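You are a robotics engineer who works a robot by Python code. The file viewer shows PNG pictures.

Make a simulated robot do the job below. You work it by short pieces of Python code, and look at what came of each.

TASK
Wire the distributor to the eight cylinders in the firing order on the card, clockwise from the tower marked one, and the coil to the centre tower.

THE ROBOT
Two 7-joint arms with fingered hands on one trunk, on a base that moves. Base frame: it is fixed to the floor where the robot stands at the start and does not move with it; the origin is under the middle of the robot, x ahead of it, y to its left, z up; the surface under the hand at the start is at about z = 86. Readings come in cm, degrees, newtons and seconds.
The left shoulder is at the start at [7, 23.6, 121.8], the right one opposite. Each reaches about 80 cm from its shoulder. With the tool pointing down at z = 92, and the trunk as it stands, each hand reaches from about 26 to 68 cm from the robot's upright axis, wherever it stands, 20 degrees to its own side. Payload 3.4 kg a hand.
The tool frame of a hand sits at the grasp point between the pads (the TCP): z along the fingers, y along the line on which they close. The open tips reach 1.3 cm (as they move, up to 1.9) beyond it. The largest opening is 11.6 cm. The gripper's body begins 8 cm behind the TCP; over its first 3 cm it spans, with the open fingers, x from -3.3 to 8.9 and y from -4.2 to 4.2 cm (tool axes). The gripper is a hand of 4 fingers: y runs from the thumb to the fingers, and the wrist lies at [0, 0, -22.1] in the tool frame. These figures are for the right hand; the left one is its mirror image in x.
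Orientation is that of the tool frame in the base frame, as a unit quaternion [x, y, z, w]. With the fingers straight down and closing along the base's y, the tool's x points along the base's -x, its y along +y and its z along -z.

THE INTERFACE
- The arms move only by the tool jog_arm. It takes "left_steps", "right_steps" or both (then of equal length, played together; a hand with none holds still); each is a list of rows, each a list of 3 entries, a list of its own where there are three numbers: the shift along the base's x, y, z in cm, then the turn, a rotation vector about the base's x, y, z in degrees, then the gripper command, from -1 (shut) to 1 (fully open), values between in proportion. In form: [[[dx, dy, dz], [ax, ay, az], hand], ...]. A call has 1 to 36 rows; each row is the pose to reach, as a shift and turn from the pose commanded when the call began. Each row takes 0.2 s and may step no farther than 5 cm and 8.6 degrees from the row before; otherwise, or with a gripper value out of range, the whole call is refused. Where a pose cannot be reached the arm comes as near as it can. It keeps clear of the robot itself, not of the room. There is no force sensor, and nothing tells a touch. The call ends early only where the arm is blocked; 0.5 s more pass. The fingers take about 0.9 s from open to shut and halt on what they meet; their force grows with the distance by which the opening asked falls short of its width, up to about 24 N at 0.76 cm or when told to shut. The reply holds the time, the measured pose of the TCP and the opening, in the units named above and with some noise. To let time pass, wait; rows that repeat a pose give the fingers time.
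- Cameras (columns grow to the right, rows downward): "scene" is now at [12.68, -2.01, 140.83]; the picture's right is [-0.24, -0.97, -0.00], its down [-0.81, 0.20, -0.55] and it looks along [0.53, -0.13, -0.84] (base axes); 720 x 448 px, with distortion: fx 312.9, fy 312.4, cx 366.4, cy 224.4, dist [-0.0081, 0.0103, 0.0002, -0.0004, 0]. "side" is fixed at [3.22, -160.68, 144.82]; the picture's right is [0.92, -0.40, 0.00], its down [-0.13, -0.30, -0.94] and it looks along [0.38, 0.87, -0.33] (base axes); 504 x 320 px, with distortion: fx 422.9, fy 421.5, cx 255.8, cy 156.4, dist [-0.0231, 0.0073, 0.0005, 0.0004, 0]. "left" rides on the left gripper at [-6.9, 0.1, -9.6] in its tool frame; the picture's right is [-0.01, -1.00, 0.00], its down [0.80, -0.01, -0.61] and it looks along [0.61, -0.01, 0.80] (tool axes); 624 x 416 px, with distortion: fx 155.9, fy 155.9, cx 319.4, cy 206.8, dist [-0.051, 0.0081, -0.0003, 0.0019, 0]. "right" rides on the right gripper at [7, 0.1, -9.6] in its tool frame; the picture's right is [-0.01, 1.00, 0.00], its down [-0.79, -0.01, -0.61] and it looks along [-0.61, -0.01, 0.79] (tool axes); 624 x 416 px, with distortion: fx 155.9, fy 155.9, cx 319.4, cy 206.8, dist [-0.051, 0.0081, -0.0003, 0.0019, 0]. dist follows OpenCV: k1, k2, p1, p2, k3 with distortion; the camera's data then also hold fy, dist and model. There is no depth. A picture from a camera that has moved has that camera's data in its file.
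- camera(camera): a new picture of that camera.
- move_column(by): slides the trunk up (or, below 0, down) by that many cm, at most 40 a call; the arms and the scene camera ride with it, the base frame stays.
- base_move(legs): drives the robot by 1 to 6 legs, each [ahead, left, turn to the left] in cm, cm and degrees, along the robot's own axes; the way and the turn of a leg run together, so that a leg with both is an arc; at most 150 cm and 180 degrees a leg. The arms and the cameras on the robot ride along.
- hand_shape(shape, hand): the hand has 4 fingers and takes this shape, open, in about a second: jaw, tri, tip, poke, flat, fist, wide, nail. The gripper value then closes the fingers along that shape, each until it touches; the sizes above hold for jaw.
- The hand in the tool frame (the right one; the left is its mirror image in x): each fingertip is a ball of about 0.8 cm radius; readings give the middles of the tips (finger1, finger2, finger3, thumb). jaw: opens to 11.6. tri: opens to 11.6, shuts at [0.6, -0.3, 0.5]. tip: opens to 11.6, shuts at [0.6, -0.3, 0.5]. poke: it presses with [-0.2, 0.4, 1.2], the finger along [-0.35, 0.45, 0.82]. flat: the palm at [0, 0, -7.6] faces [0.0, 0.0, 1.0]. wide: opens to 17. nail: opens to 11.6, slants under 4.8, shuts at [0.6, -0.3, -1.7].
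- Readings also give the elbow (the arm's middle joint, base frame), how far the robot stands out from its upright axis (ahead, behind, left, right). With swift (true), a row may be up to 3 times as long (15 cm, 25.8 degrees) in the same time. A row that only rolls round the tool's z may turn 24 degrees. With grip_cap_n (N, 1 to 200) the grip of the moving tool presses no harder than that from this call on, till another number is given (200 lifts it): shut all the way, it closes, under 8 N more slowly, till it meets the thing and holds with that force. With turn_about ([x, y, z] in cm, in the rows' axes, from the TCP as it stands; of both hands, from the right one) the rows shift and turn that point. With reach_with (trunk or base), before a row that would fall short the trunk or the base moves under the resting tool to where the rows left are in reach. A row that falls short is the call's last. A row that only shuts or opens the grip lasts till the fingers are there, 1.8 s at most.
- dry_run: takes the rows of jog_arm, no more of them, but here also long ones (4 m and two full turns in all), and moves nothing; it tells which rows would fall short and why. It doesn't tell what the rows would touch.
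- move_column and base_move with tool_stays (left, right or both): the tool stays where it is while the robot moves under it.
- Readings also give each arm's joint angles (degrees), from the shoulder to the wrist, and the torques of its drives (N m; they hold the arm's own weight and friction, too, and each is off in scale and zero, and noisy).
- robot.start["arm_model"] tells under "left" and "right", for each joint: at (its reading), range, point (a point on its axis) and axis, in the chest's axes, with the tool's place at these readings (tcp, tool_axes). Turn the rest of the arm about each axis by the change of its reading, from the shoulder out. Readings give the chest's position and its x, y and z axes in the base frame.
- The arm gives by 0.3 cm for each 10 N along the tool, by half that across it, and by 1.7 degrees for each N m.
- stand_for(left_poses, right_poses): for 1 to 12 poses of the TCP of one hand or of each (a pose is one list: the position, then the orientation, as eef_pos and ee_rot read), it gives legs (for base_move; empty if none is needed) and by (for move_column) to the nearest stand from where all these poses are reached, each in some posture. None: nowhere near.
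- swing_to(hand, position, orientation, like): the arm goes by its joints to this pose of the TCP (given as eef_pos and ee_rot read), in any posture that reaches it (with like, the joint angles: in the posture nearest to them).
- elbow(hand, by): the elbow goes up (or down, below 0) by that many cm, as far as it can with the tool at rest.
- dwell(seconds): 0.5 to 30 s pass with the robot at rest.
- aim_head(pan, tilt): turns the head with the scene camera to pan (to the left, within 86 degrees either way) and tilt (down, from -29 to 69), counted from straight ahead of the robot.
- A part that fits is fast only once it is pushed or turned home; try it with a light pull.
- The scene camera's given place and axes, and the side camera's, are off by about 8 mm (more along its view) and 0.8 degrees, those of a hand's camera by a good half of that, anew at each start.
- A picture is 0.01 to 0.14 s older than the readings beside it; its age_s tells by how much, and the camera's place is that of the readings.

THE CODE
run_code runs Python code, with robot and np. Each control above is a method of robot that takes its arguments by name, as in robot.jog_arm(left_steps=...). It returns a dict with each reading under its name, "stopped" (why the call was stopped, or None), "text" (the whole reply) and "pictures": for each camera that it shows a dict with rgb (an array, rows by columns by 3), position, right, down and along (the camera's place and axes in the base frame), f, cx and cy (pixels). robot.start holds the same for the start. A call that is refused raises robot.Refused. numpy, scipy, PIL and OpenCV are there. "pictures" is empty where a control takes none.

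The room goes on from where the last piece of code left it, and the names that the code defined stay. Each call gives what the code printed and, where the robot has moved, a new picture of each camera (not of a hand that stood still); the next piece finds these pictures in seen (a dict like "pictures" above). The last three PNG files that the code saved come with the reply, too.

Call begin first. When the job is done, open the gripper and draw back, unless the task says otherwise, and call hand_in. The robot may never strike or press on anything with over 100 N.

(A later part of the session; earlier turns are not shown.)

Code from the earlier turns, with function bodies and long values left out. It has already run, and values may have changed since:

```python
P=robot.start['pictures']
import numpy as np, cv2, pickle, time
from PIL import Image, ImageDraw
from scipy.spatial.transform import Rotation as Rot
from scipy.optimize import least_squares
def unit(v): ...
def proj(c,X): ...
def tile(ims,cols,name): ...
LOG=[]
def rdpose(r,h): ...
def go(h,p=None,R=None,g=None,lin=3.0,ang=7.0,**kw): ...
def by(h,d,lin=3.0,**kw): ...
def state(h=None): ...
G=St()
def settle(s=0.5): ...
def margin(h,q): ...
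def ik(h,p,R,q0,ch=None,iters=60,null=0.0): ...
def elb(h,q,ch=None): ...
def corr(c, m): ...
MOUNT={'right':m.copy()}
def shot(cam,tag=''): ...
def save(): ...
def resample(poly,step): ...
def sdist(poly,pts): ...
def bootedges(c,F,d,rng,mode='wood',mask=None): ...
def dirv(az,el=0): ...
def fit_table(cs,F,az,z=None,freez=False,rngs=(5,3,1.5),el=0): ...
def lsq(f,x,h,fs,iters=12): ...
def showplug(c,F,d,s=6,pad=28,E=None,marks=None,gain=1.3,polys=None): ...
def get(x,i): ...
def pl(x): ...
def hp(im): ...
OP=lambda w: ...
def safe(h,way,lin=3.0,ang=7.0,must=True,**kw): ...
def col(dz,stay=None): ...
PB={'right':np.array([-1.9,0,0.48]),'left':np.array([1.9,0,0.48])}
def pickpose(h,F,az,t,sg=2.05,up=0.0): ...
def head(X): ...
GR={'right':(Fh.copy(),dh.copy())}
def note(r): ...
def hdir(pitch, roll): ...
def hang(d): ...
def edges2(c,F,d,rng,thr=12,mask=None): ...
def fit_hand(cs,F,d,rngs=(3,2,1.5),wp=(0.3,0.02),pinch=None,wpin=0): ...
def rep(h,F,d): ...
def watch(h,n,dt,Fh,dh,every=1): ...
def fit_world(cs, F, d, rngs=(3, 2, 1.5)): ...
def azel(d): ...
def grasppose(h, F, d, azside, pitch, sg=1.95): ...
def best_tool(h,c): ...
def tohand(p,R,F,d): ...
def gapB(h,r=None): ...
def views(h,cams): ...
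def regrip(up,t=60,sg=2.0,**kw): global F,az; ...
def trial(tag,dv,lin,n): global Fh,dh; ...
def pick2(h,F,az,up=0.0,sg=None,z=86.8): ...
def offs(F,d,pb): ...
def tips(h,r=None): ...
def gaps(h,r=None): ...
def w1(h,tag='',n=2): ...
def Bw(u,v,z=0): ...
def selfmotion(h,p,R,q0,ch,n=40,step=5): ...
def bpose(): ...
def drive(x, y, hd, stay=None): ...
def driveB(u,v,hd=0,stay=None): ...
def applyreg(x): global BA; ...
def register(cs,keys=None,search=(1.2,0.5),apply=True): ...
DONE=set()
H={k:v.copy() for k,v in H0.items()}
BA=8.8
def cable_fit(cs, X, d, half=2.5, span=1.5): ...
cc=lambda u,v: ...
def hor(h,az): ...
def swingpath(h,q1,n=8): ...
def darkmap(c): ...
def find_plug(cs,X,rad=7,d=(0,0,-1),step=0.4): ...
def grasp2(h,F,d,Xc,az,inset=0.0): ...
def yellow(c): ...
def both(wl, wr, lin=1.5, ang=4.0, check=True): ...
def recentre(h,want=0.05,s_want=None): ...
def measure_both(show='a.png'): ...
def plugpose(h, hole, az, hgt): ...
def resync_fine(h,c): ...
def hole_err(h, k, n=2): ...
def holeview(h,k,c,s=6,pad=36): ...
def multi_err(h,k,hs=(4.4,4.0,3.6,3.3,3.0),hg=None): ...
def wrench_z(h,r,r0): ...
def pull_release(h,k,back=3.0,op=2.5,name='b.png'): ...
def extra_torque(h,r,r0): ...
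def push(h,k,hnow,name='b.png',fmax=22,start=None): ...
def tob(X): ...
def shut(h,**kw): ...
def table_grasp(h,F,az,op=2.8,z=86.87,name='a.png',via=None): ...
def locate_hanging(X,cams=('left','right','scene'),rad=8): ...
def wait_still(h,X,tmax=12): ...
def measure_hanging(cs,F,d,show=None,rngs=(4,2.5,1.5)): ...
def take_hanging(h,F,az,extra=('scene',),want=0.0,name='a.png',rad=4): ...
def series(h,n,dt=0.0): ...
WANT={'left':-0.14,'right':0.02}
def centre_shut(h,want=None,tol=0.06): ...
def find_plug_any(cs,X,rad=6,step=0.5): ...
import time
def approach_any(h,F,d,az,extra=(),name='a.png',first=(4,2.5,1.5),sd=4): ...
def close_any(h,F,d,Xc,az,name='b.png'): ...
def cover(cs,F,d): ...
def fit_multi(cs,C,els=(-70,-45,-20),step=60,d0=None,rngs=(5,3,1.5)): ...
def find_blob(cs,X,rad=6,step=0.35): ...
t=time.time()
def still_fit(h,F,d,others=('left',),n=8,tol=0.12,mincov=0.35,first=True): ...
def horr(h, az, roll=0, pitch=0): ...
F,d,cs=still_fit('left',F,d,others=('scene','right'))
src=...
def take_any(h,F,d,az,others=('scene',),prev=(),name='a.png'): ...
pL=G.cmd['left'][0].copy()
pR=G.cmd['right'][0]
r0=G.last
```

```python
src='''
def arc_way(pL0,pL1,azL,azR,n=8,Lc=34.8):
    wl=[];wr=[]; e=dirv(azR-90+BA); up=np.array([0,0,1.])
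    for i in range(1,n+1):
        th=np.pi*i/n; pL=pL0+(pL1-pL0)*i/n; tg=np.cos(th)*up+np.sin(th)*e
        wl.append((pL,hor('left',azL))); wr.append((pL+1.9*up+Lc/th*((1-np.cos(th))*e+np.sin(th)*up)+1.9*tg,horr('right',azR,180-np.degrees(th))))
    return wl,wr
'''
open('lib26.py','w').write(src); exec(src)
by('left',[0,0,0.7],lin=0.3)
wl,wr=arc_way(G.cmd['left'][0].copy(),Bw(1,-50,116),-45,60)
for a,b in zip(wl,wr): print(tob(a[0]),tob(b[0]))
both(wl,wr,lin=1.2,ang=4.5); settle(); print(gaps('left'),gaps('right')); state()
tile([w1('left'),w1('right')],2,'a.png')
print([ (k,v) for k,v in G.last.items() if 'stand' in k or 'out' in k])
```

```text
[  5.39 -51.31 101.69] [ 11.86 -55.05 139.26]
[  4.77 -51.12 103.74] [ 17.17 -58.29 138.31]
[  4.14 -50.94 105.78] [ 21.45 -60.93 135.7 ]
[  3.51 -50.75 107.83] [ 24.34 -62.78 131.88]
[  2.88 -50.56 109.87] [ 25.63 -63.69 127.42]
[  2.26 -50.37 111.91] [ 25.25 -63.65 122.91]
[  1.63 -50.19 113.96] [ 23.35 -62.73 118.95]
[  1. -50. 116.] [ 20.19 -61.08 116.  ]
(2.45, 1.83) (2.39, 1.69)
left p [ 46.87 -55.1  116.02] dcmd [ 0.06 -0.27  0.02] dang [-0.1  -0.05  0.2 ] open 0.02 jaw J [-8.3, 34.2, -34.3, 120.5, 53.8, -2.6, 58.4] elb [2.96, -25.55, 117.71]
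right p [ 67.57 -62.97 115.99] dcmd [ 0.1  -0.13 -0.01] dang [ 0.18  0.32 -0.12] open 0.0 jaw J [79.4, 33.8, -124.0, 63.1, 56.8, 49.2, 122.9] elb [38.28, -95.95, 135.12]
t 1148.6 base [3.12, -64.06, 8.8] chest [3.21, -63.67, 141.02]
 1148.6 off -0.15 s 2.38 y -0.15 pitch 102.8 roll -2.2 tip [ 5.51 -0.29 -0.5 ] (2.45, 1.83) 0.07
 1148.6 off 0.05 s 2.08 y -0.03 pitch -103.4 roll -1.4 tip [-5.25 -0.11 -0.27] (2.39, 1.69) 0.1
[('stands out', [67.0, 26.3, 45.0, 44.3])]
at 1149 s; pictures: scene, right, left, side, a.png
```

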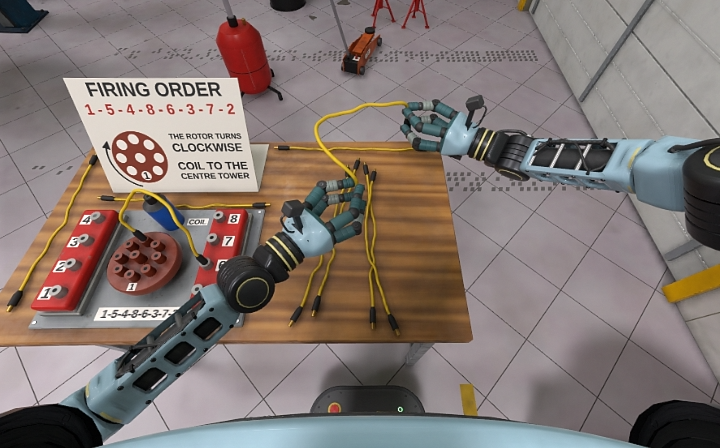

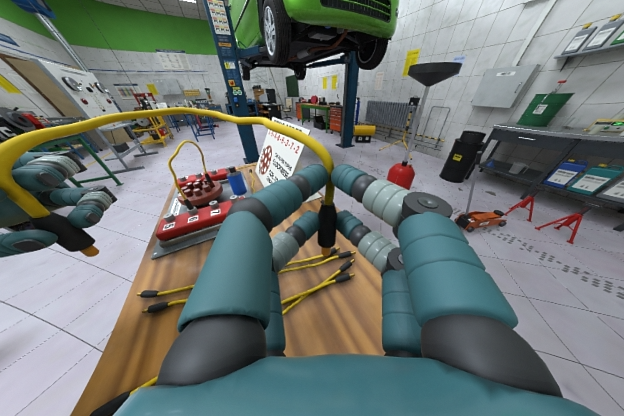

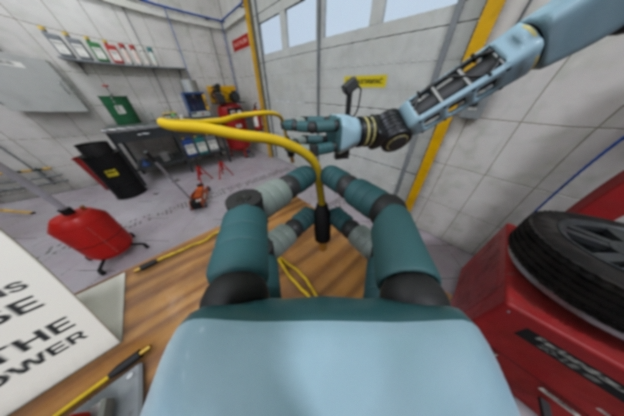

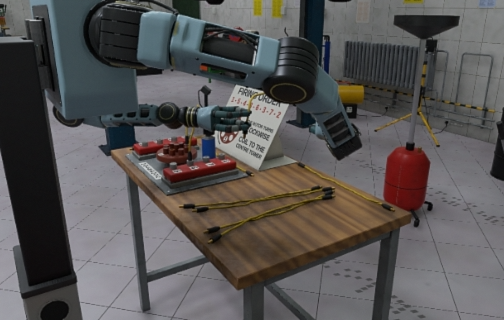

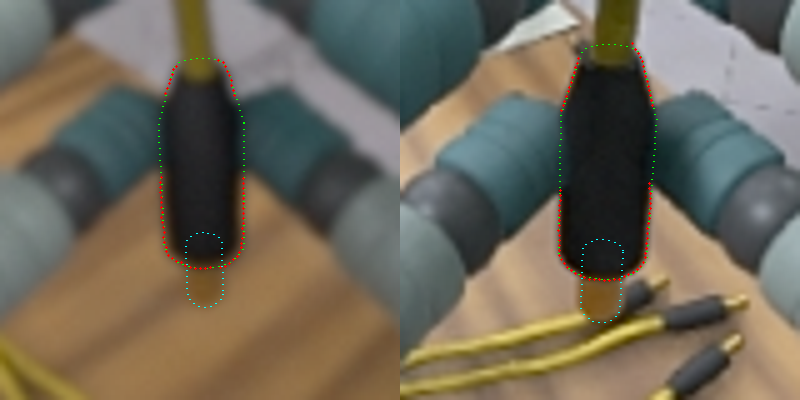

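```python
src='''
def chest_at(u,v,hd,z):
    return Bw(u,v,z),Rot.from_euler('z',BA+hd,degrees=True).as_matrix()
QU={'left':np.array([50,55,-100,100,70,45,70.]),'right':np.array([50,55,-100,100,70,45,70.])}
def level_pose(h,k,az,hgt=0):
    R=hor(h,az); return H[k]+[0,0,hgt]-R.apply([4.0*(1 if h=='left' else -1),0,0.45]),R
def ik_best(h,p,R,ch,seed=None):
    q,e=ik(h,p,R,QU[h] if seed is None else seed,ch,iters=40,null=0.5)
    m=margin(h,q); m[1]=min(m[1],q[1]-5); return q,e,m.min()
'''
open('lib27.py','w').write(src); exec(src)
print(G.last['chest axes'],chest_at(-44,-52,0,141))
out=[]
for u in(-42,-38):
  for v in(-16,-8,0):
    for hd in(0,12):
      for z in(134,140):
        ch=chest_at(u,v,hd,z); r=[]
        for h,k,az in(('left','T0',-30),('right','coil',88)):
            for hg in(0,18):
                q,e,m=ik_best(h,*level_pose(h,k,az,hg),ch); r.append((e,m,q,elb(h,q,ch)))
        if max(x[0] for x in r)<0.2: print(u,v,hd,z,[round(x[1]) for x in r],r[0][2].round(),r[2][2].round(),'elb z',round(r[0][3][2]),round(r[2][3][2]))
```

```text
[[0.9884, 0.152, -0.0023], [-0.152, 0.9884, 0.0002], [0.0023, 0.0002, 1.0]] (array([  2.65, -63.69, 141.  ]), array([[ 0.99, -0.15,  0.  ],
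       [ 0.15,  0.99,  0.  ],
       [ 0.  ,  0.  ,  1.  ]]))
-42 -16 12 134 [40, 7, 11, 28] [ 34.  53. -93. 104.  81.  41.  56.] [  63.   16. -110.   45.   33.   54.  132.] elb z 118 121
-42 -8 12 134 [36, 8, 25, 29] [ 29.  41. -90. 103.  90.  40.  39.] [  64.   30. -109.   54.   29.   58.  132.] elb z 114 122
-42 -8 12 140 [29, 17, 9, 34] [ 27.  34. -93.  88.  80.  45.  51.] [  54.   14. -108.   24.   28.   71.  134.] elb z 118 123
-42 0 0 134 [33, 5, 8, 22] [ 22.  38. -87. 105.  99.  51.  25.] [  62.   13. -110.   27.   22.   75.  142.] elb z 112 120
-42 0 12 134 [23, 14, 35, 24] [ 25.  28. -88.  98.  97.  40.  26.] [  63.   40. -109.   57.   26.   65.  133.] elb z 111 123
-42 0 12 140 [17, 22, 20, 30] [ 24.  22. -91.  82.  85.  44.  41.] [  53.   25. -107.   30.   26.   77.  133.] elb z 116 124
-38 -16 12 134 [35, 0, 19, 33] [ 30.  57. -94. 109.  79.  45.  53.] [  64.   24. -109.   62.   36.   47.  124.] elb z 119 122
-38 -16 12 140 [43, 10, 8, 30] [ 28.  48. -96.  94.  73.  50.  61.] [  55.   13. -109.   40.   32.   57.  126.] elb z 122 124
-38 -8 12 134 [36, 1, 32, 33] [ 26.  45. -92. 108.  89.  44.  37.] [  63.   37. -109.   69.   31.   51.  125.] elb z 115 123
-38 -8 12 140 [33, 11, 22, 36] [ 24.  38. -94.  93.  79.  48.  48.] [  55.   27. -108.   50.   30.   60.  125.] elb z 119 125
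-38 0 0 134 [34, 0, 21, 25] [ 18.  39. -89. 109.  96.  55.  23.] [  65.   26. -111.   54.   23.   64.  135.] elb z 112 122
-38 0 0 140 [28, 10, 5, 30] [ 17.  33. -91.  94.  88.  57.  35.] [  54.   10. -109.   21.   21.   78.  136.] elb z 117 123
-38 0 12 134 [26, 8, 38, 25] [ 22.  31. -90. 103.  95.  44.  24.] [  63.   47. -109.   71.   26.   59.  128.] elb z 111 124
-38 0 12 140 [20, 17, 32, 33] [ 21.  25. -93.  88.  84.  47.  38.] [  54.   37. -108.   53.   27.   67.  126.] elb z 116 126
at 1149 s; pictures: none, as the robot has not moved
```

```python
r=note(robot.elbow(hand='left',by=8)); state('left')
both([(Bw(0,-53,123),hor('left',-34))],[(Bw(13.5,-56,124),hor('right',76))],lin=1.0,ang=3); settle()
state(); measure_both()
```

```text
left p [ 46.88 -55.08 116.02] dcmd [ 0.07 -0.25  0.02] dang [0.  0.  0.1] open 0.02 jaw J [-6.7, 36.1, -36.3, 120.6, 7.6, -1.6, 106.1] elb [3.67, -24.65, 117.94]
t 1150.2 base [3.12, -64.06, 8.8] chest [3.22, -63.66, 140.97]
left p [ 46.18 -58.31 123.05] dcmd [-0.1  -0.36  0.05] dang [0.19 0.12 0.2 ] open 0.02 jaw J [-16.3, 14.2, -33.8, 133.6, -6.5, -22.5, 98.1] elb [0.43, -34.77, 113.97]
right p [ 60.14 -59.   123.93] dcmd [ 0.06 -0.15 -0.07] dang [ 0.05 -0.06  0.1 ] open 0.0 jaw J [92.8, 39.0, -126.0, 80.5, 44.1, 48.7, 133.0] elb [38.34, -97.76, 140.09]
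t 1153.6 base [3.12, -64.06, 8.8] chest [3.16, -63.78, 140.91]
left own   off -0.25 s 2.36 y -0.14 pitch 102.7 roll -2.0 tip [ 5.46 -0.27 -0.58] (2.4, 1.83)
left multi off -0.40 s 2.25 y -0.12 pitch 101.4 roll -1.4 tip [ 5.35 -0.21 -0.62] ([64, 68, 12], 0.26)
right own   off 0.02 s 2.09 y -0.03 pitch -101.4 roll -1.5 tip [-5.27 -0.12 -0.18] (2.39, 1.69)
right multi off -0.08 s 2.04 y -0.04 pitch -99.2 roll -1.4 tip [-5.23 -0.12 -0.15] ([73, 30, 17], 0.14)
at 1154 s; pictures: scene, right, left, side, a.png
```

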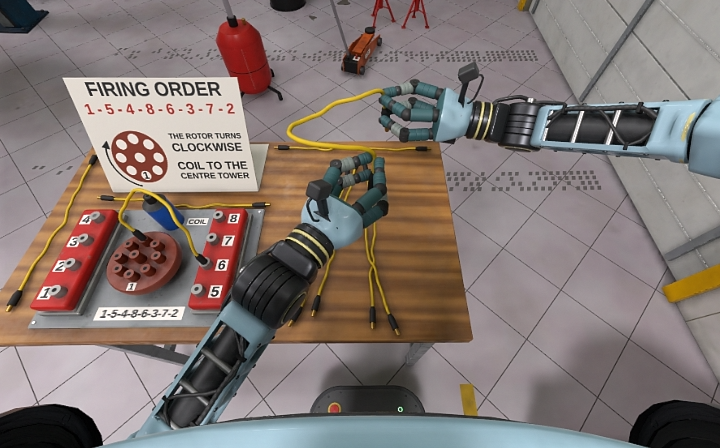

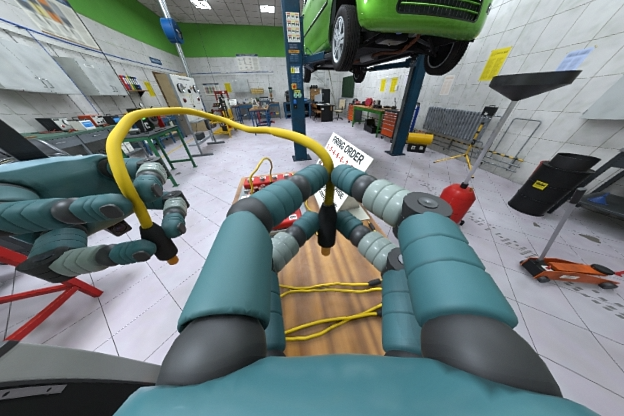

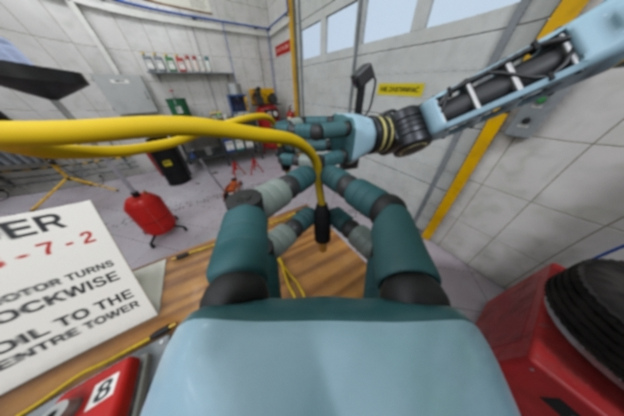

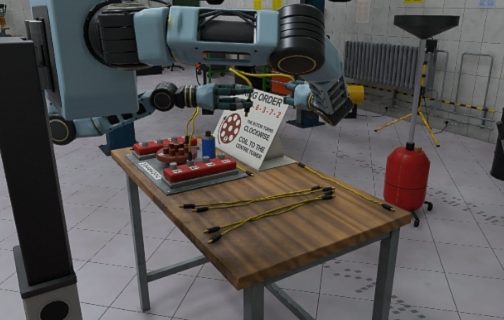

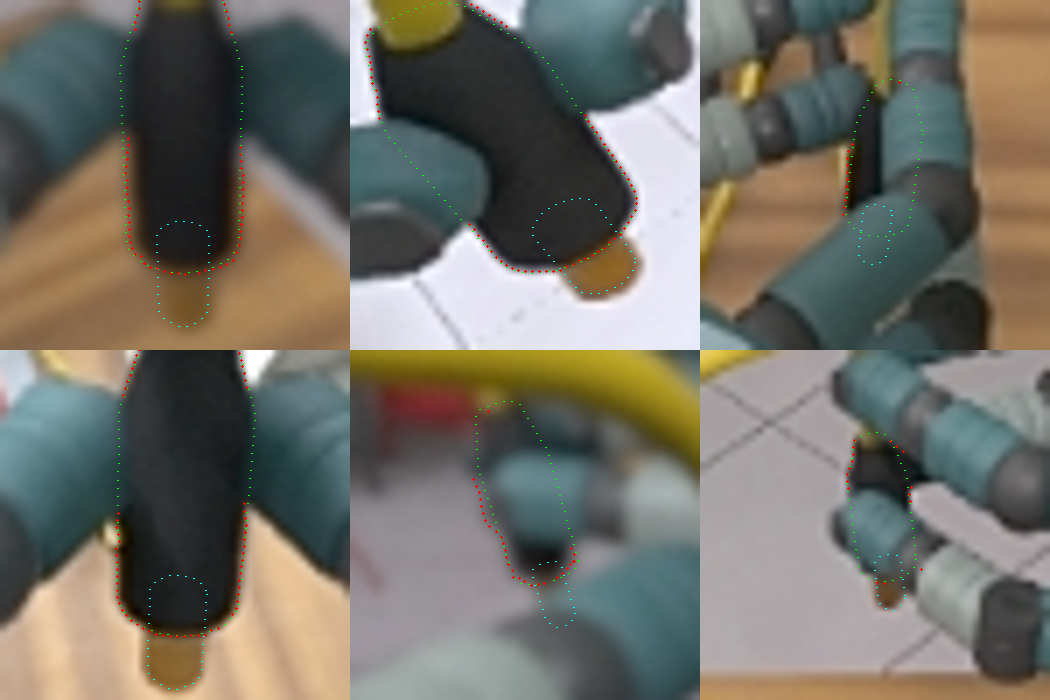

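```python
driveB(-41,-8,12); head(H['T0']+[3,0,0]); settle(); state(); print(tob(G.cmd['left'][0]),tob(G.cmd['right'][0])); print(gaps('left'),gaps('right'))
```

```text
resync left [ 0.49 -0.94  0.05]
resync right [ 0.55 -0.65  0.01]
left p [ 39.79  -4.52 122.92] dcmd [ 0.01  0.28 -0.13] dang [-0.16  0.02 -0.16] open 0.02 jaw J [-16.4, 14.1, -33.8, 133.5, -6.5, -22.2, 98.1] elb [-10.05, 8.45, 114.31]
right p [ 53.4  -2.4 123.9] dcmd [-0.13  0.17 -0.11] dang [-0.06  0.05  0.17] open 0.0 jaw J [92.8, 39.0, -125.9, 80.4, 44.1, 48.9, 133.2] elb [40.28, -44.95, 140.08]
t 1168.6 base [-1.71, -18.66, 20.7] chest [-1.34, -18.91, 140.89]
[  1.71   0.52 123.05] [ 15.64   0.62 124.01]
(2.4, 1.83) (2.39, 1.69)
at 1169 s; pictures: scene, right, left, side
```

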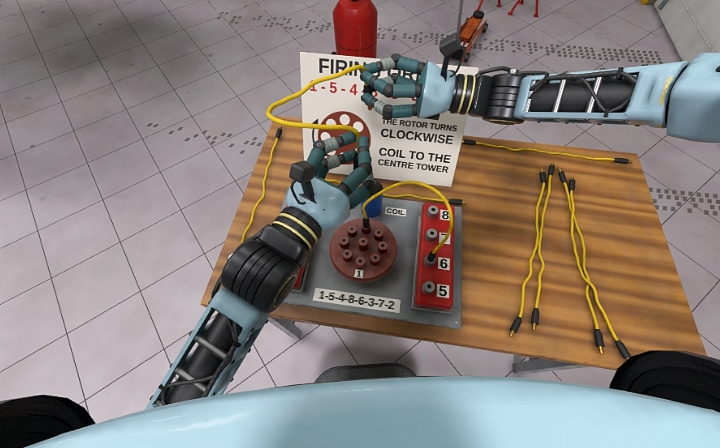

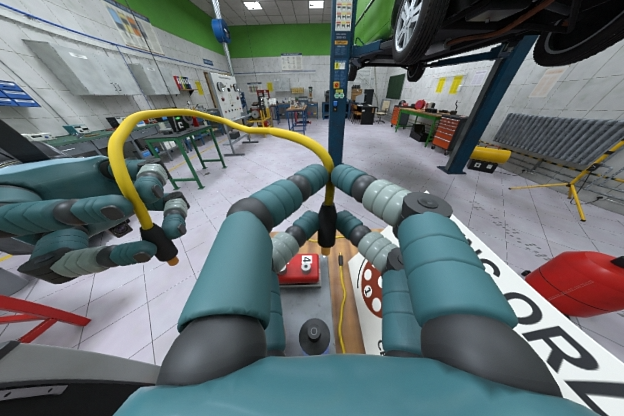

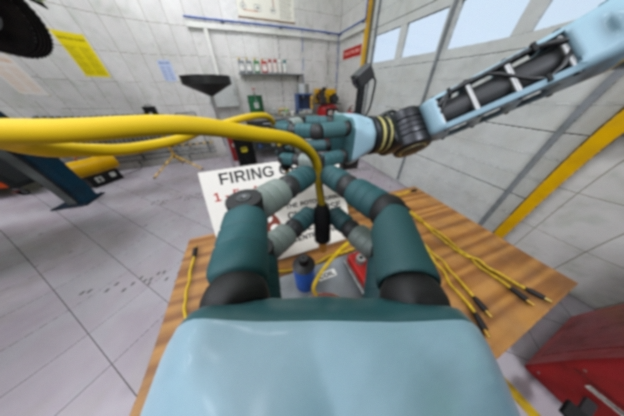

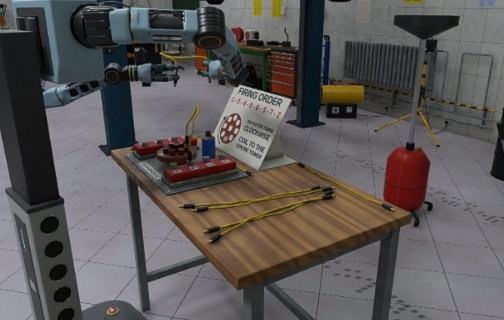

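```python
src='''
def ydist(c):
    m=(yellow(c)>0.35).astype(np.uint8); return (cv2.distanceTransform(1-m,cv2.DIST_L2,3)-cv2.distanceTransform(m,cv2.DIST_L2,3)*0.7).astype(np.float32)
def arch0(A,B,lean=0,n=16,L=40):
    e=B-A; s=np.linalg.norm(e[:2]); w=np.cross([0,0,1.],unit(e*[1,1,0])); t=np.linspace(0,np.pi,200); best=None
    for hh in np.arange(3,22,0.25):
        P=A+np.outer((1-np.cos(t))/2,e)+np.outer(hh*np.sin(t)**0.8,np.cos(np.radians(lean))*np.array([0,0,1.])+np.sin(np.radians(lean))*w)
        l=np.r_[0,np.cumsum(np.linalg.norm(np.diff(P,axis=0),axis=1))]
        if l[-1]>=L: break
    return np.stack([np.interp(np.linspace(0,l[-1],n+1),l,P[:,i]) for i in range(3)],1)
def trace(cs,A,B,inits,L=40):
    Ds=[ydist(c) for c in cs]; best=None
    for P0 in inits:
        n=len(P0)-1
        def full(x): return np.vstack([A,x.reshape(-1,3),B])
        def data(P):
            Q=np.vstack([P,(P[1:]+P[:-1])/2]); out=[]
            for c,D in zip(cs,Ds):
                uv=proj(c,Q); z=(Q-c['position'])@np.asarray(c['along']); ok=(z>2)&(uv[:,0]>0)&(uv[:,0]<D.shape[1]-1)&(uv[:,1]>0)&(uv[:,1]<D.shape[0]-1)
                v=cv2.remap(D,uv[None,:,0].astype(np.float32),uv[None,:,1].astype(np.float32),cv2.INTER_LINEAR,borderMode=cv2.BORDER_REPLICATE)[0]
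                out.append(np.where(ok,np.maximum(v*np.abs(z)/c['f']+0.2,0),0.3))
            return np.concatenate(out)
        x=P0[1:-1].ravel()
        for fs in(3,1,0.4):
            def f(x):
                P=full(x); d=data(P); seg=np.diff(P,axis=0)
                return np.r_[fs*np.sqrt(np.log1p((d/fs)**2)),(np.linalg.norm(seg,axis=1)-L/n)*3,np.diff(seg,axis=0).ravel()*0.35,seg[0][:2],seg[-1][:2]]
            def jac(x):
                r=f(x); return np.stack([(f(x+0.15*e)-r)/0.15 for e in np.eye(len(x))],1)
            s=least_squares(f,x,jac,max_nfev=14); x=s.x
        if best is None or s.cost<best[0]: best=(s.cost,full(x))
    return best[1],best[0]
def drawcab(c,Ps,box=None,s=2):
    im=Image.fromarray(c['rgb']).resize((c['rgb'].shape[1]*s,c['rgb'].shape[0]*s),Image.BICUBIC); dr=ImageDraw.Draw(im)
    for P in Ps:
        for q in (proj(c,P)+.5)*s: dr.ellipse([q[0]-2,q[1]-2,q[0]+2,q[1]+2],fill=(255,0,255))
    if box is None:
        uv=proj(c,np.vstack(Ps)); m=uv.mean(0); box=(m[0]-100,m[1]-100,m[0]+100,m[1]+100)
    return im.crop([int(v*s) for v in box])
CAB={}
def top(k): return H[k]+[0,0,3.56]
'''
open('lib28.py','w').write(src); exec(src)
old=[corr(c,MOUNT[c['cam']]) for c in LOG[-140:] if c['cam'] in('scene','right')]
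sc=[c for c in old if c['cam']=='scene'][-3]
rc=[c for c in LOG if c['cam']=='right' and abs(c['rd']['time_s']-1002.8)<1.5][0]; rc=corr(rc,MOUNT['right'])
cs=[shot('scene'),sc,rc]
t=time.time(); P,cost=trace(cs,top('T5'),top('c6'),[arch0(top('T5'),top('c6'),l) for l in(0,30)]); print(time.time()-t,cost)
CAB['e']=P; print(np.array([tob(x) for x in P]).round(1).tolist())
tile([drawcab(c,[P]) for c in cs],3,'a.png')
```

```text
Traceback (most recent call last):
  File "code118", line 46, in <module>
    rc=[c for c in LOG if c['cam']=='right' and abs(c['rd']['time_s']-1002.8)<1.5][0]; rc=corr(rc,MOUNT['right'])
                                                    ~~~~~~~^^^^^^^^^^
KeyError: 'time_s'
at 1169 s; pictures: none, as the robot has not moved
```

```python
rc=[c for c in LOG if c['cam']=='right' and abs(c['rd'].get('time_s',0)-1002.8)<1.5][0]; rc=corr(rc,MOUNT['right'])
cs=[shot('scene'),sc,rc]
t=time.time(); P,cost=trace(cs,top('T5'),top('c6'),[arch0(top('T5'),top('c6'),l) for l in(0,30)]); print(time.time()-t,cost)
CAB['e']=P; print(np.array([tob(x) for x in P]).round(1).tolist())
tile([drawcab(c,[P]) for c in cs],3,'a.png')
```

```text
1.503671646118164 4.6214638492784985
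[[4.4, -0.0, 98.5], [4.7, 0.4, 100.9], [5.4, 0.3, 103.2], [6.2, -1.1, 105.0], [6.5, -2.8, 106.8], [6.6, -4.7, 108.4], [6.3, -6.5, 110.1], [5.8, -8.3, 111.7], [4.9, -10.4, 112.7], [3.9, -12.7, 112.3], [3.4, -14.6, 110.9], [3.8, -15.9, 108.7], [3.0, -16.6, 106.4], [1.2, -16.7, 104.5], [-0.5, -16.3, 102.6], [-1.1, -15.6, 100.1], [-1.2, -15.3, 97.5]]
at 1169 s; pictures: a.png
```

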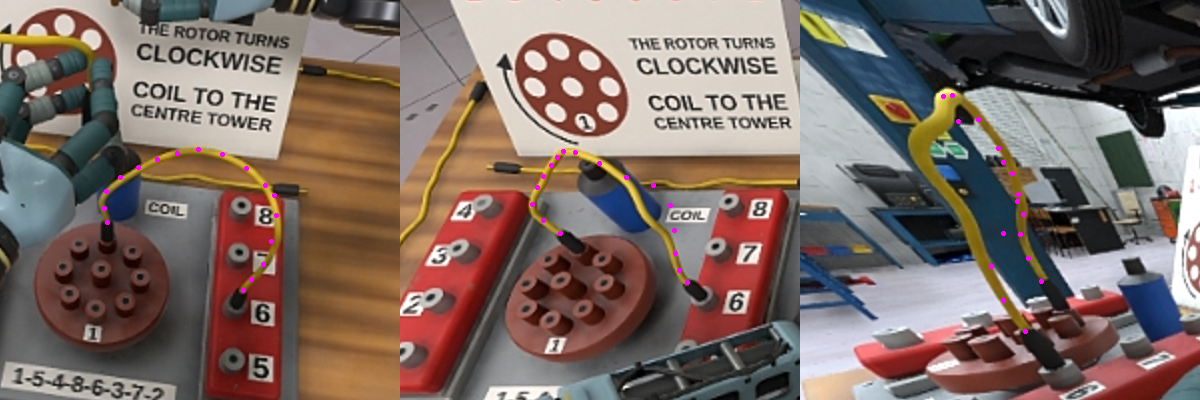

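```python
src='''
def plugpose(h,hole,az,hgt,maxup=4.0):
    F,d=GR[h]; pt,ro=hang(d); sg=np.sign(pt); pt=sg*min(abs(pt),90+maxup); dd=hdir(pt,ro)
    R0=hor(h,az); dw=R0.apply(dd); ax=np.cross(dw,[0,0,-1.]); s=np.linalg.norm(ax)
    R=Rot.from_rotvec(ax/s*np.arcsin(s))*R0 if s>1e-6 else R0
    tip=F+0.9*d
    return np.asarray(hole,float)+[0,0,hgt-0.9]-R.apply(tip),R
'''
open('lib29.py','w').write(src); exec(src)
col(-3)
wl=[plugpose('left',H['T0'],-22,x,6) for x in(15,7)]; wr=[plugpose('right',H['coil'],88,x,7) for x in(14,6)]
both(wl,wr,lin=1.2,ang=3); settle(); state(); measure_both()
```

```text
left p [ 38.07  -5.32 106.92] dcmd [-0.13  0.19  0.14] dang [-0.14  0.39  0.1 ] open 0.02 jaw J [-23.0, 10.5, -30.8, 106.1, -8.1, 14.8, 93.5] elb [-12.46, 5.7, 112.1]
right p [ 51.77  -3.73 108.78] dcmd [-0.06  0.24 -0.01] dang [-0.26  0.15  0.04] open 0.0 jaw J [68.2, 29.3, -120.4, 57.5, 44.8, 65.2, 121.9] elb [38.66, -40.95, 127.69]
t 1173.2 base [-1.71, -18.66, 20.7] chest [-1.38, -18.82, 138.14]
left own   off -0.32 s 2.35 y -0.14 pitch 100.3 roll -2.1 tip [ 5.48 -0.28 -0.49] (2.4, 1.83)
left multi off -0.28 s 2.37 y -0.13 pitch 100.7 roll -2.0 tip [ 5.5  -0.26 -0.48] ([56, 21, 11], 0.17)
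right own   off 0.07 s 2.11 y -0.03 pitch -102.1 roll -1.7 tip [-5.3  -0.13 -0.17] (2.39, 1.69)
right multi off -0.16 s 1.99 y -0.04 pitch -97.8 roll -1.4 tip [-5.19 -0.12 -0.13] ([76, 41, 11], 0.19)
at 1173 s; pictures: scene, right, left, side, a.png
```

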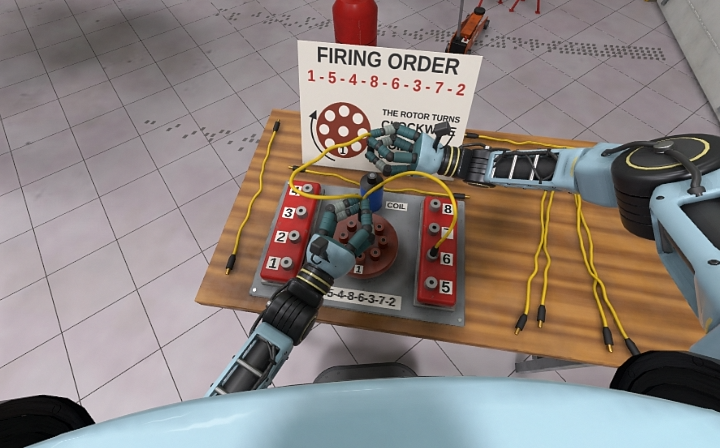

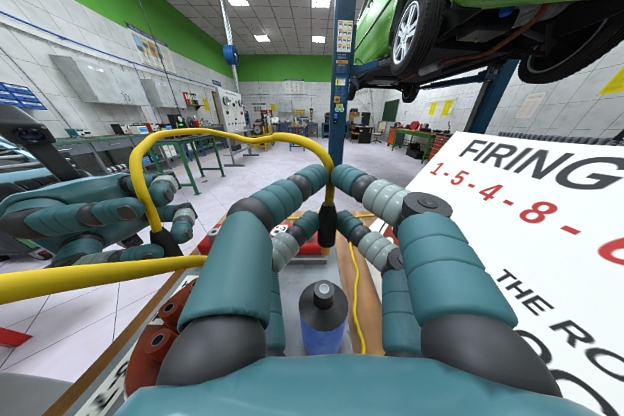

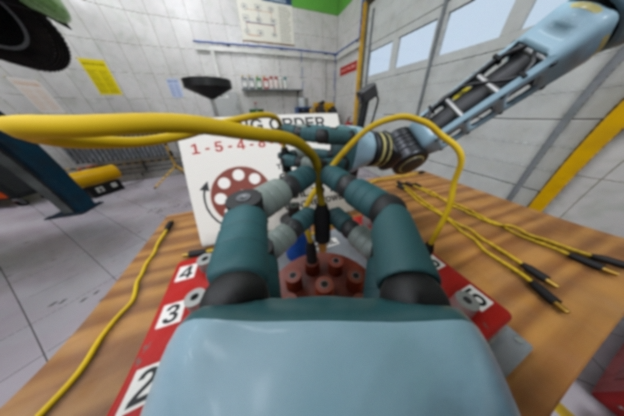

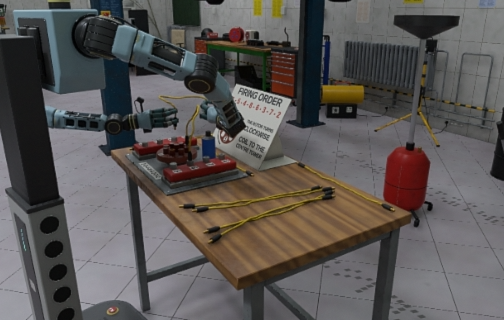

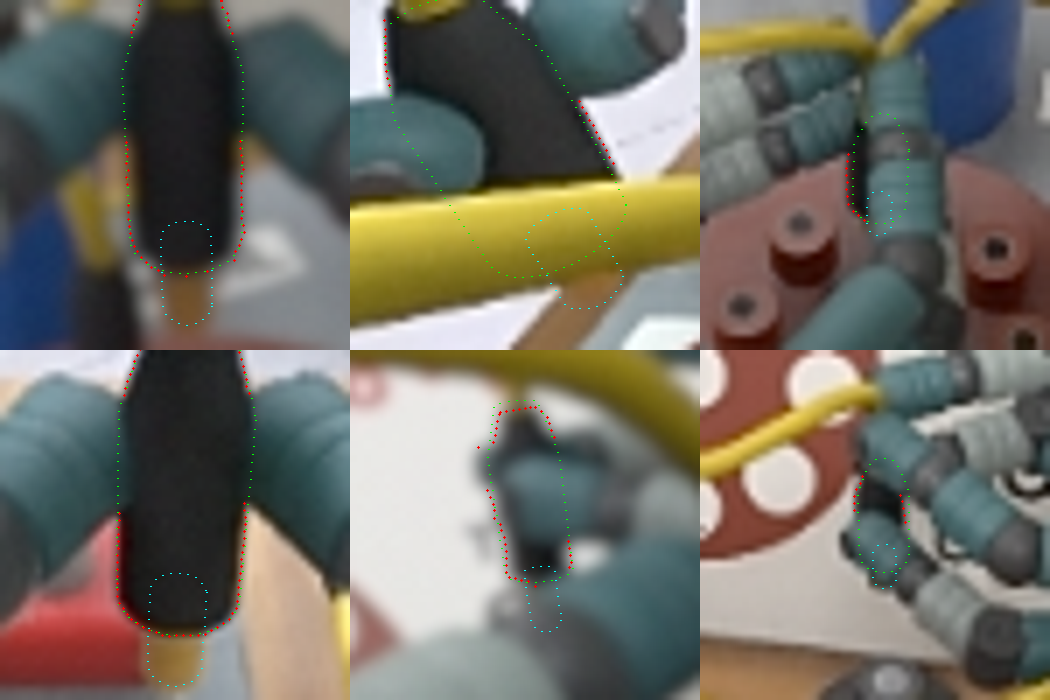

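```python
src='''
def setGR(h,off,s,y,pitch,roll):
    d=hdir(pitch,roll); dd=unit([d[0],0,d[2]]); n=np.cross([0,1,0],dd); n=n*np.sign(n[2]); GR[h]=(PB[h]+off*n+[0,y,0]+s*d,d); print(h,rep(h,*GR[h]))
def align(h,k,az,maxup=4.0,name='b.png'):
    resync_fine(h,shot(h)); go(h,*plugpose(h,H[k],az,4.4,maxup),lin=0.7,ang=2)
    es,em,dz,c=multi_err(h,k); return es,em,dz,c
'''
open('lib30.py','w').write(src); exec(src)
setGR('left',-0.34,2.3,-0.13,101,-1.8); setGR('right',-0.05,2.05,-0.04,-99,-1.4)
es,em,dz,c=align('left','T0',-22,6); holeview('left','T0',c).save('b.png'); print(es,em,dz)
```

```text
left off -0.34 s 2.30 y -0.13 pitch 101.0 roll -1.8 tip [ 5.42 -0.24 -0.55]
right off -0.05 s 2.05 y -0.04 pitch -99.0 roll -1.4 tip [-5.25 -0.12 -0.1 ]
  left T0 fwd/left seen [-0.29 -0.15] sd [0.04 0.03] 5 map [-0.06 -0.08] sd [0.07 0.04] dz 0.01
[-0.32 -0.08] [-0.08 -0.07] 0.007562136175064271
at 1177 s; pictures: scene, left, side, b.png
```

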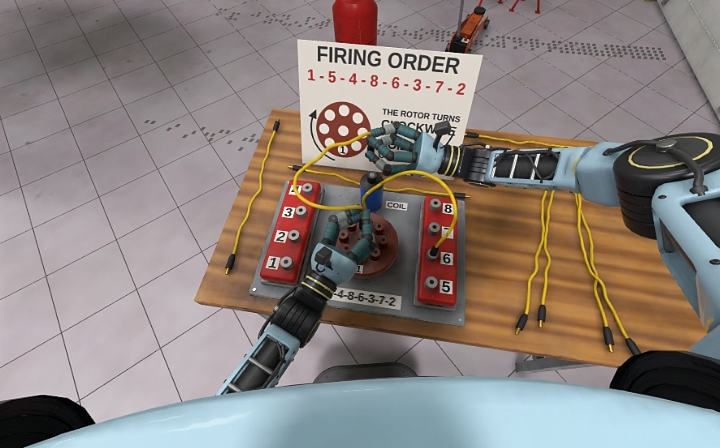

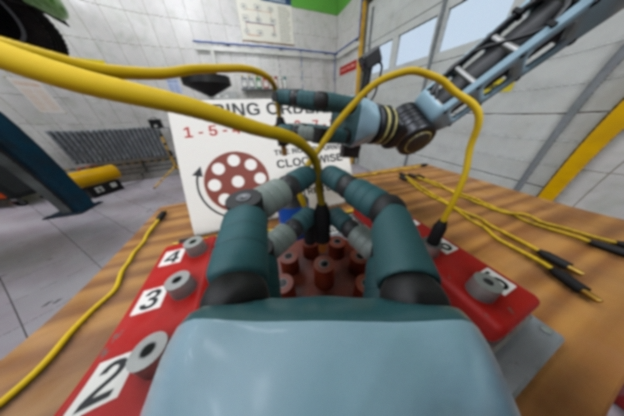

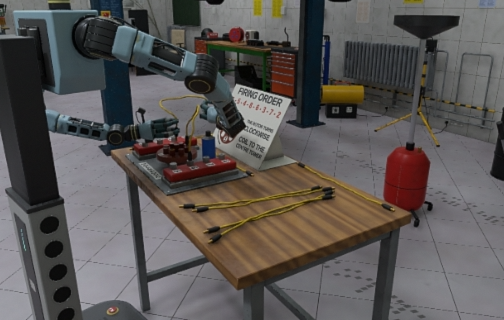

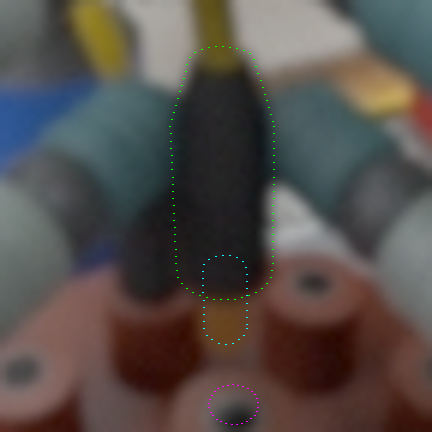

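```python
src='''
def shift(h,es,fwd=0.08,hg=None):
    fw=G.cmd[h][1].apply([0,0,1])[:2]; e=es+fwd*fw; by(h,[e[0],e[1],0],lin=0.3)
'''
open('lib31.py','w').write(src); exec(src)
shift('left',es)
ok=push('left','T0',3.0+dz); print(ok,gaps('left'))
```

```text
1.30:h1.37 F[-1, 0, 0] | 1.05:h1.15 F[0, 0, 1] | 0.80:h0.79 F[2, 0, 4] | 0.50:h0.61 F[1, 0, 5] | 0.20:h0.39 F[1, 0, 7] | -0.05:h0.34 F[1, 1, 12] | -0.20:h0.31 F[-1, 1, 15] | -0.32:h0.23 F[0, 0, 17] | -0.44:h0.07 F[-1, 1, 20] click False
True (2.4, 1.83)
at 1186 s; pictures: scene, left, side, b.png
```

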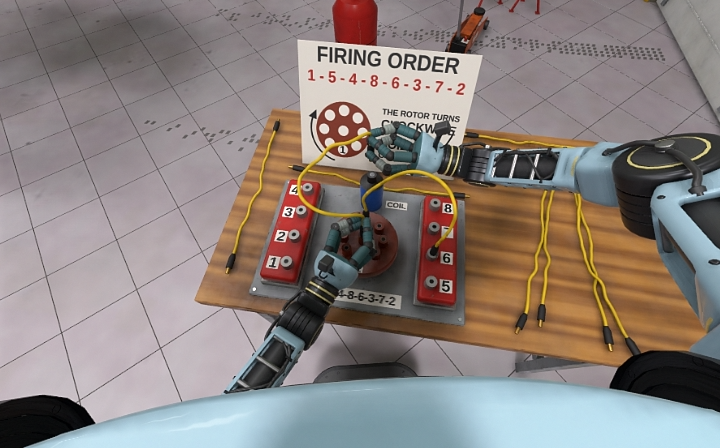

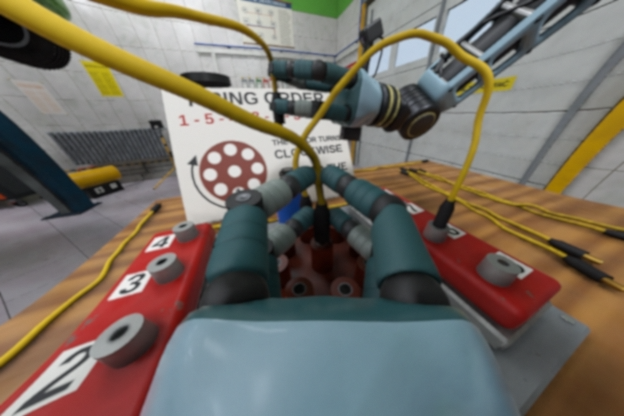

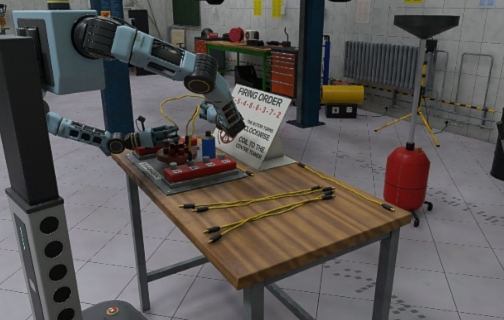

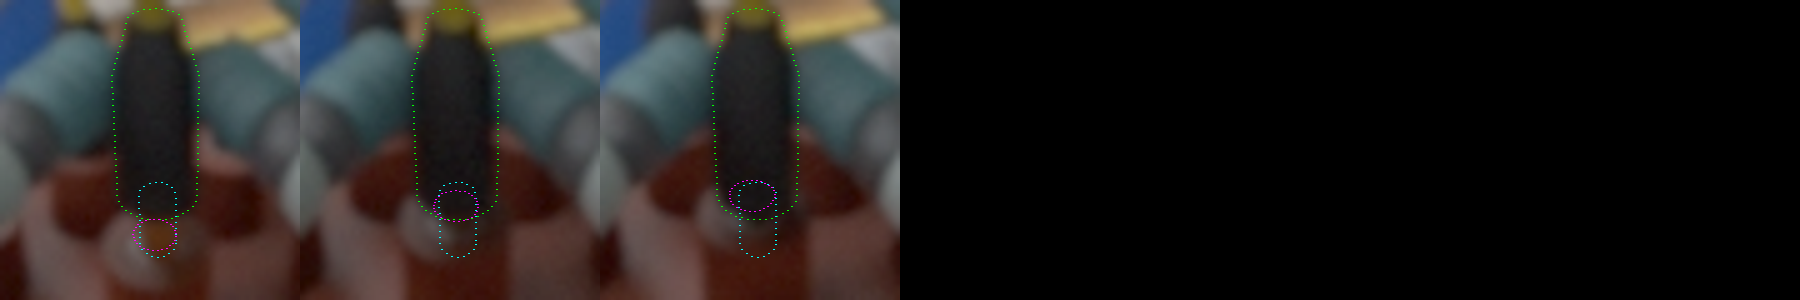

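```python
h,k='left','T0'; Fr,dr=GR[h]
for x in(-0.44,-0.52,-0.6,-0.68,-0.76,-0.84):
    go(h,G.at(x),lin=0.15); hs=[];fs=[]
    for j in range(2):
        settle(); c=shot(h); p,Rt=best_tool(h,c); hs.append((p+Rt.apply(Fr))[2]-H[k][2]); fs.append(wrench_z(h,G.last,G.r0))
    f=np.mean(fs,0); print(x,np.round(hs,2),f.round(1),extra_torque(h,G.last,G.r0),gaps(h))
    if f[2]>25: break
holeview(h,k,c).save('b.png')
```

```text
-0.44 [0.05 0.05] [-0.4  0.7 19.5] (9.87, 0.549986408595811) (2.4, 1.83)
-0.52 [0.04 0.04] [-0.5  0.6 19.1] (9.71, 0.5623744544328737) (2.4, 1.83)
-0.6 [0.12 0.11] [-0.4  0.8 20.8] (10.89, 0.704564154833351) (2.4, 1.83)
-0.68 [-0.26 -0.26] [-0.6  0.1 15. ] (7.51, 0.4896552618884886) (2.4, 1.83)
-0.76 [-0.27 -0.27] [ 0.6  0.4 16.1] (8.18, 0.6676453847402288) (2.4, 1.83)
-0.84 [-0.23 -0.23] [-1.4 -0.1 18.3] (9.01, 0.6339273586448435) (2.4, 1.83)
at 1196 s; pictures: scene, left, side, b.png
```

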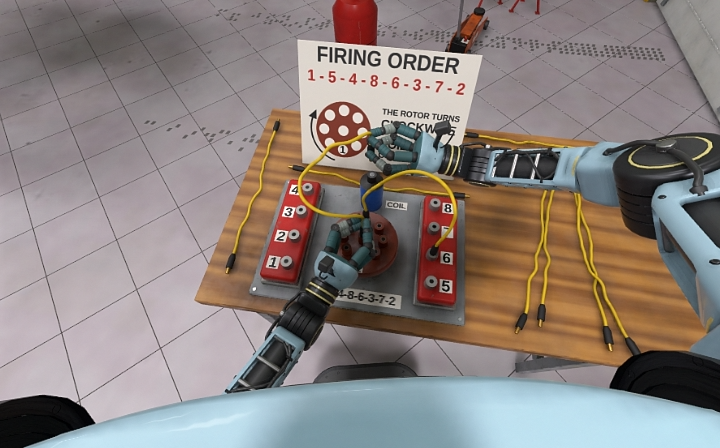

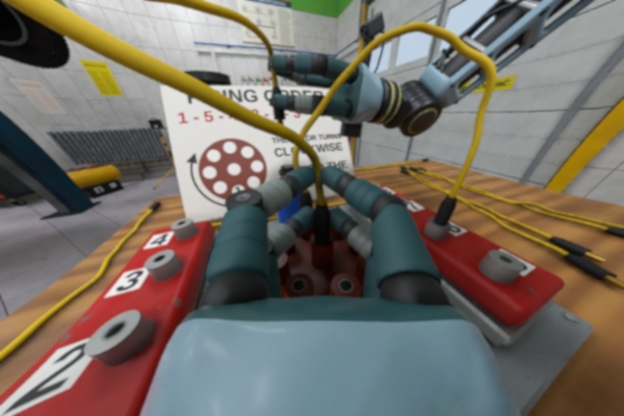

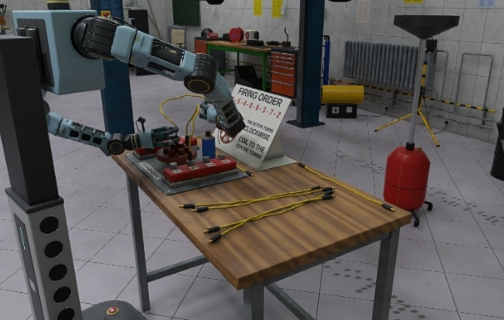

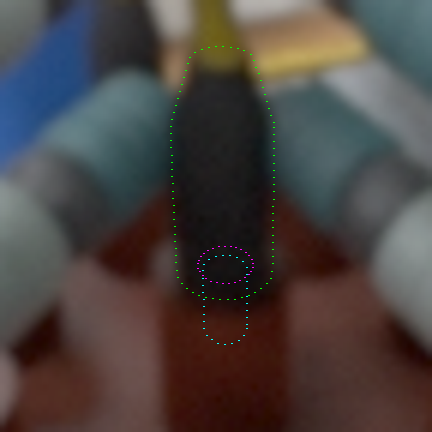

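```python
src='''
def push(h,k,hnow,name='b.png',fmax=29,start=None):
    p0,R=G.cmd[h]; Fr,dr=GR[h]; sh=np.zeros(3); at=lambda x: p0+sh+[0,0,x-hnow]; ims=[]; log=[]; G.at=at
    go(h,at(1.9),lin=0.5); go(h,at(1.6),lin=0.15); G.r0=r0=G.last
    fp=0; hp=9; click=0; fpk=0
    for x in [1.3,1.05,0.8,0.5,0.2,0.0]+list(np.arange(-0.15,-1.5,-0.1)):
        go(h,at(x),lin=0.15); c=shot(h); p,Rt=best_tool(h,c); hg=(p+Rt.apply(Fr))[2]-H[k][2]; f=wrench_z(h,G.last,r0); tq=extra_torque(h,G.last,r0)
        log.append('%.2f:h%.2f F%s'%(x,hg,f.round(0).astype(int).tolist()))
        if x in(1.05,0.2): ims.append(holeview(h,k,c,5,30))
        if tq[0]>17 or tq[1]>1.8:
            print(' | '.join(log)); print('OTHER CONTACT',tq); go(h,at(x+0.5),lin=0.3); return False
        if (x>=0.8 and f[2]>7.5) or (x>=0.2 and f[2]>13):
            print(' | '.join(log)); print('MISS'); ims.append(holeview(h,k,c,5,30)); go(h,at(2.2),lin=0.3); tile(ims,6,name); return False
        if x<=0.5: sh[:2]+=np.clip(f[:2]*0.012,-0.06,0.06)*(np.abs(f[:2])>1.5)
        if click: click+=1
        elif fp>11 and f[2]<fp-1.5 and hg<hp-0.12 and hg<0.1: click=1; fpk=fp
        fp=f[2]; hp=hg
        if click>=2 and f[2]>=fpk-3 or click>=4 or f[2]>fmax: break
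    print(' | '.join(log),'CLICK at %.0f N'%fpk if click else 'NO CLICK SEEN'); ims.append(holeview(h,k,c,5,30)); tile(ims,6,name); G.ims=ims; G.xs=x
    return bool(click)
def pull_release(h,k,back=3.0,op=2.5,name='b.png'):
    Fr,dr=GR[h]; at=G.at; log=[]
    for x in(-0.45,-0.25,-0.1,0.03,0.15,0.27,0.39):
        go(h,at(x),lin=0.3); c=shot(h); p,Rt=best_tool(h,c); hg=(p+Rt.apply(Fr))[2]-H[k][2]; f=wrench_z(h,G.last,G.r0); log.append('%.2f:h%.2f F%.1f'%(x,hg,f[2]))
        if f[2]<-3.5: break
    print('pull',' | '.join(log)); ims=G.ims+[holeview(h,k,c,5,30)]
    if hg>0.25 or f[2]>-3.5: tile(ims,6,name); print('PULL TEST FAILED'); return False
    go(h,at(x-0.3),lin=0.3); go(h,g=OP(op)); p,R=G.cmd[h]; go(h,p-R.apply([0,0,back]),lin=0.7); c=shot(h)
    F,d,E,q=fit_world([c],H[k],np.array([0,0,-1.])); print('seated plug minus socket',F-H[k],np.round(azel(d),0)); ims.append(showplug(c,H[k],np.array([0,0,-1.]),5,30,gain=1.5))
    tile(ims,6,name); DONE.add(k); GR[h]=None; return True
'''
open('lib32.py','w').write(src); exec(src)
if pull_release('left','T0',name='a.png'):
    w1('right'); es,em,dz,c=align('right','coil',88,7); holeview('right','coil',c).save('b.png'); print(es,em,dz)
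```

```text
pull -0.45:h-0.20 F9.1 | -0.25:h-0.19 F3.2 | -0.10:h-0.08 F0.2 | 0.03:h-0.05 F-3.9
seated plug minus socket [ 0.59 -0.19 -0.34] [156. -89.]
 1206.2 off 0.08 s 2.11 y -0.03 pitch -102.6 roll -1.9 tip [-5.3  -0.14 -0.19] (2.39, 1.69) 0.09
  right coil fwd/left seen [-0.03 -0.01] sd [0.03 0.04] 5 map [0.05 0.05] sd [0.04 0.05] dz -0.03
[ 0.01 -0.03] [-0.05  0.04] -0.02642298350372192
at 1210 s; pictures: scene, right, left, side, a.png, b.png
```

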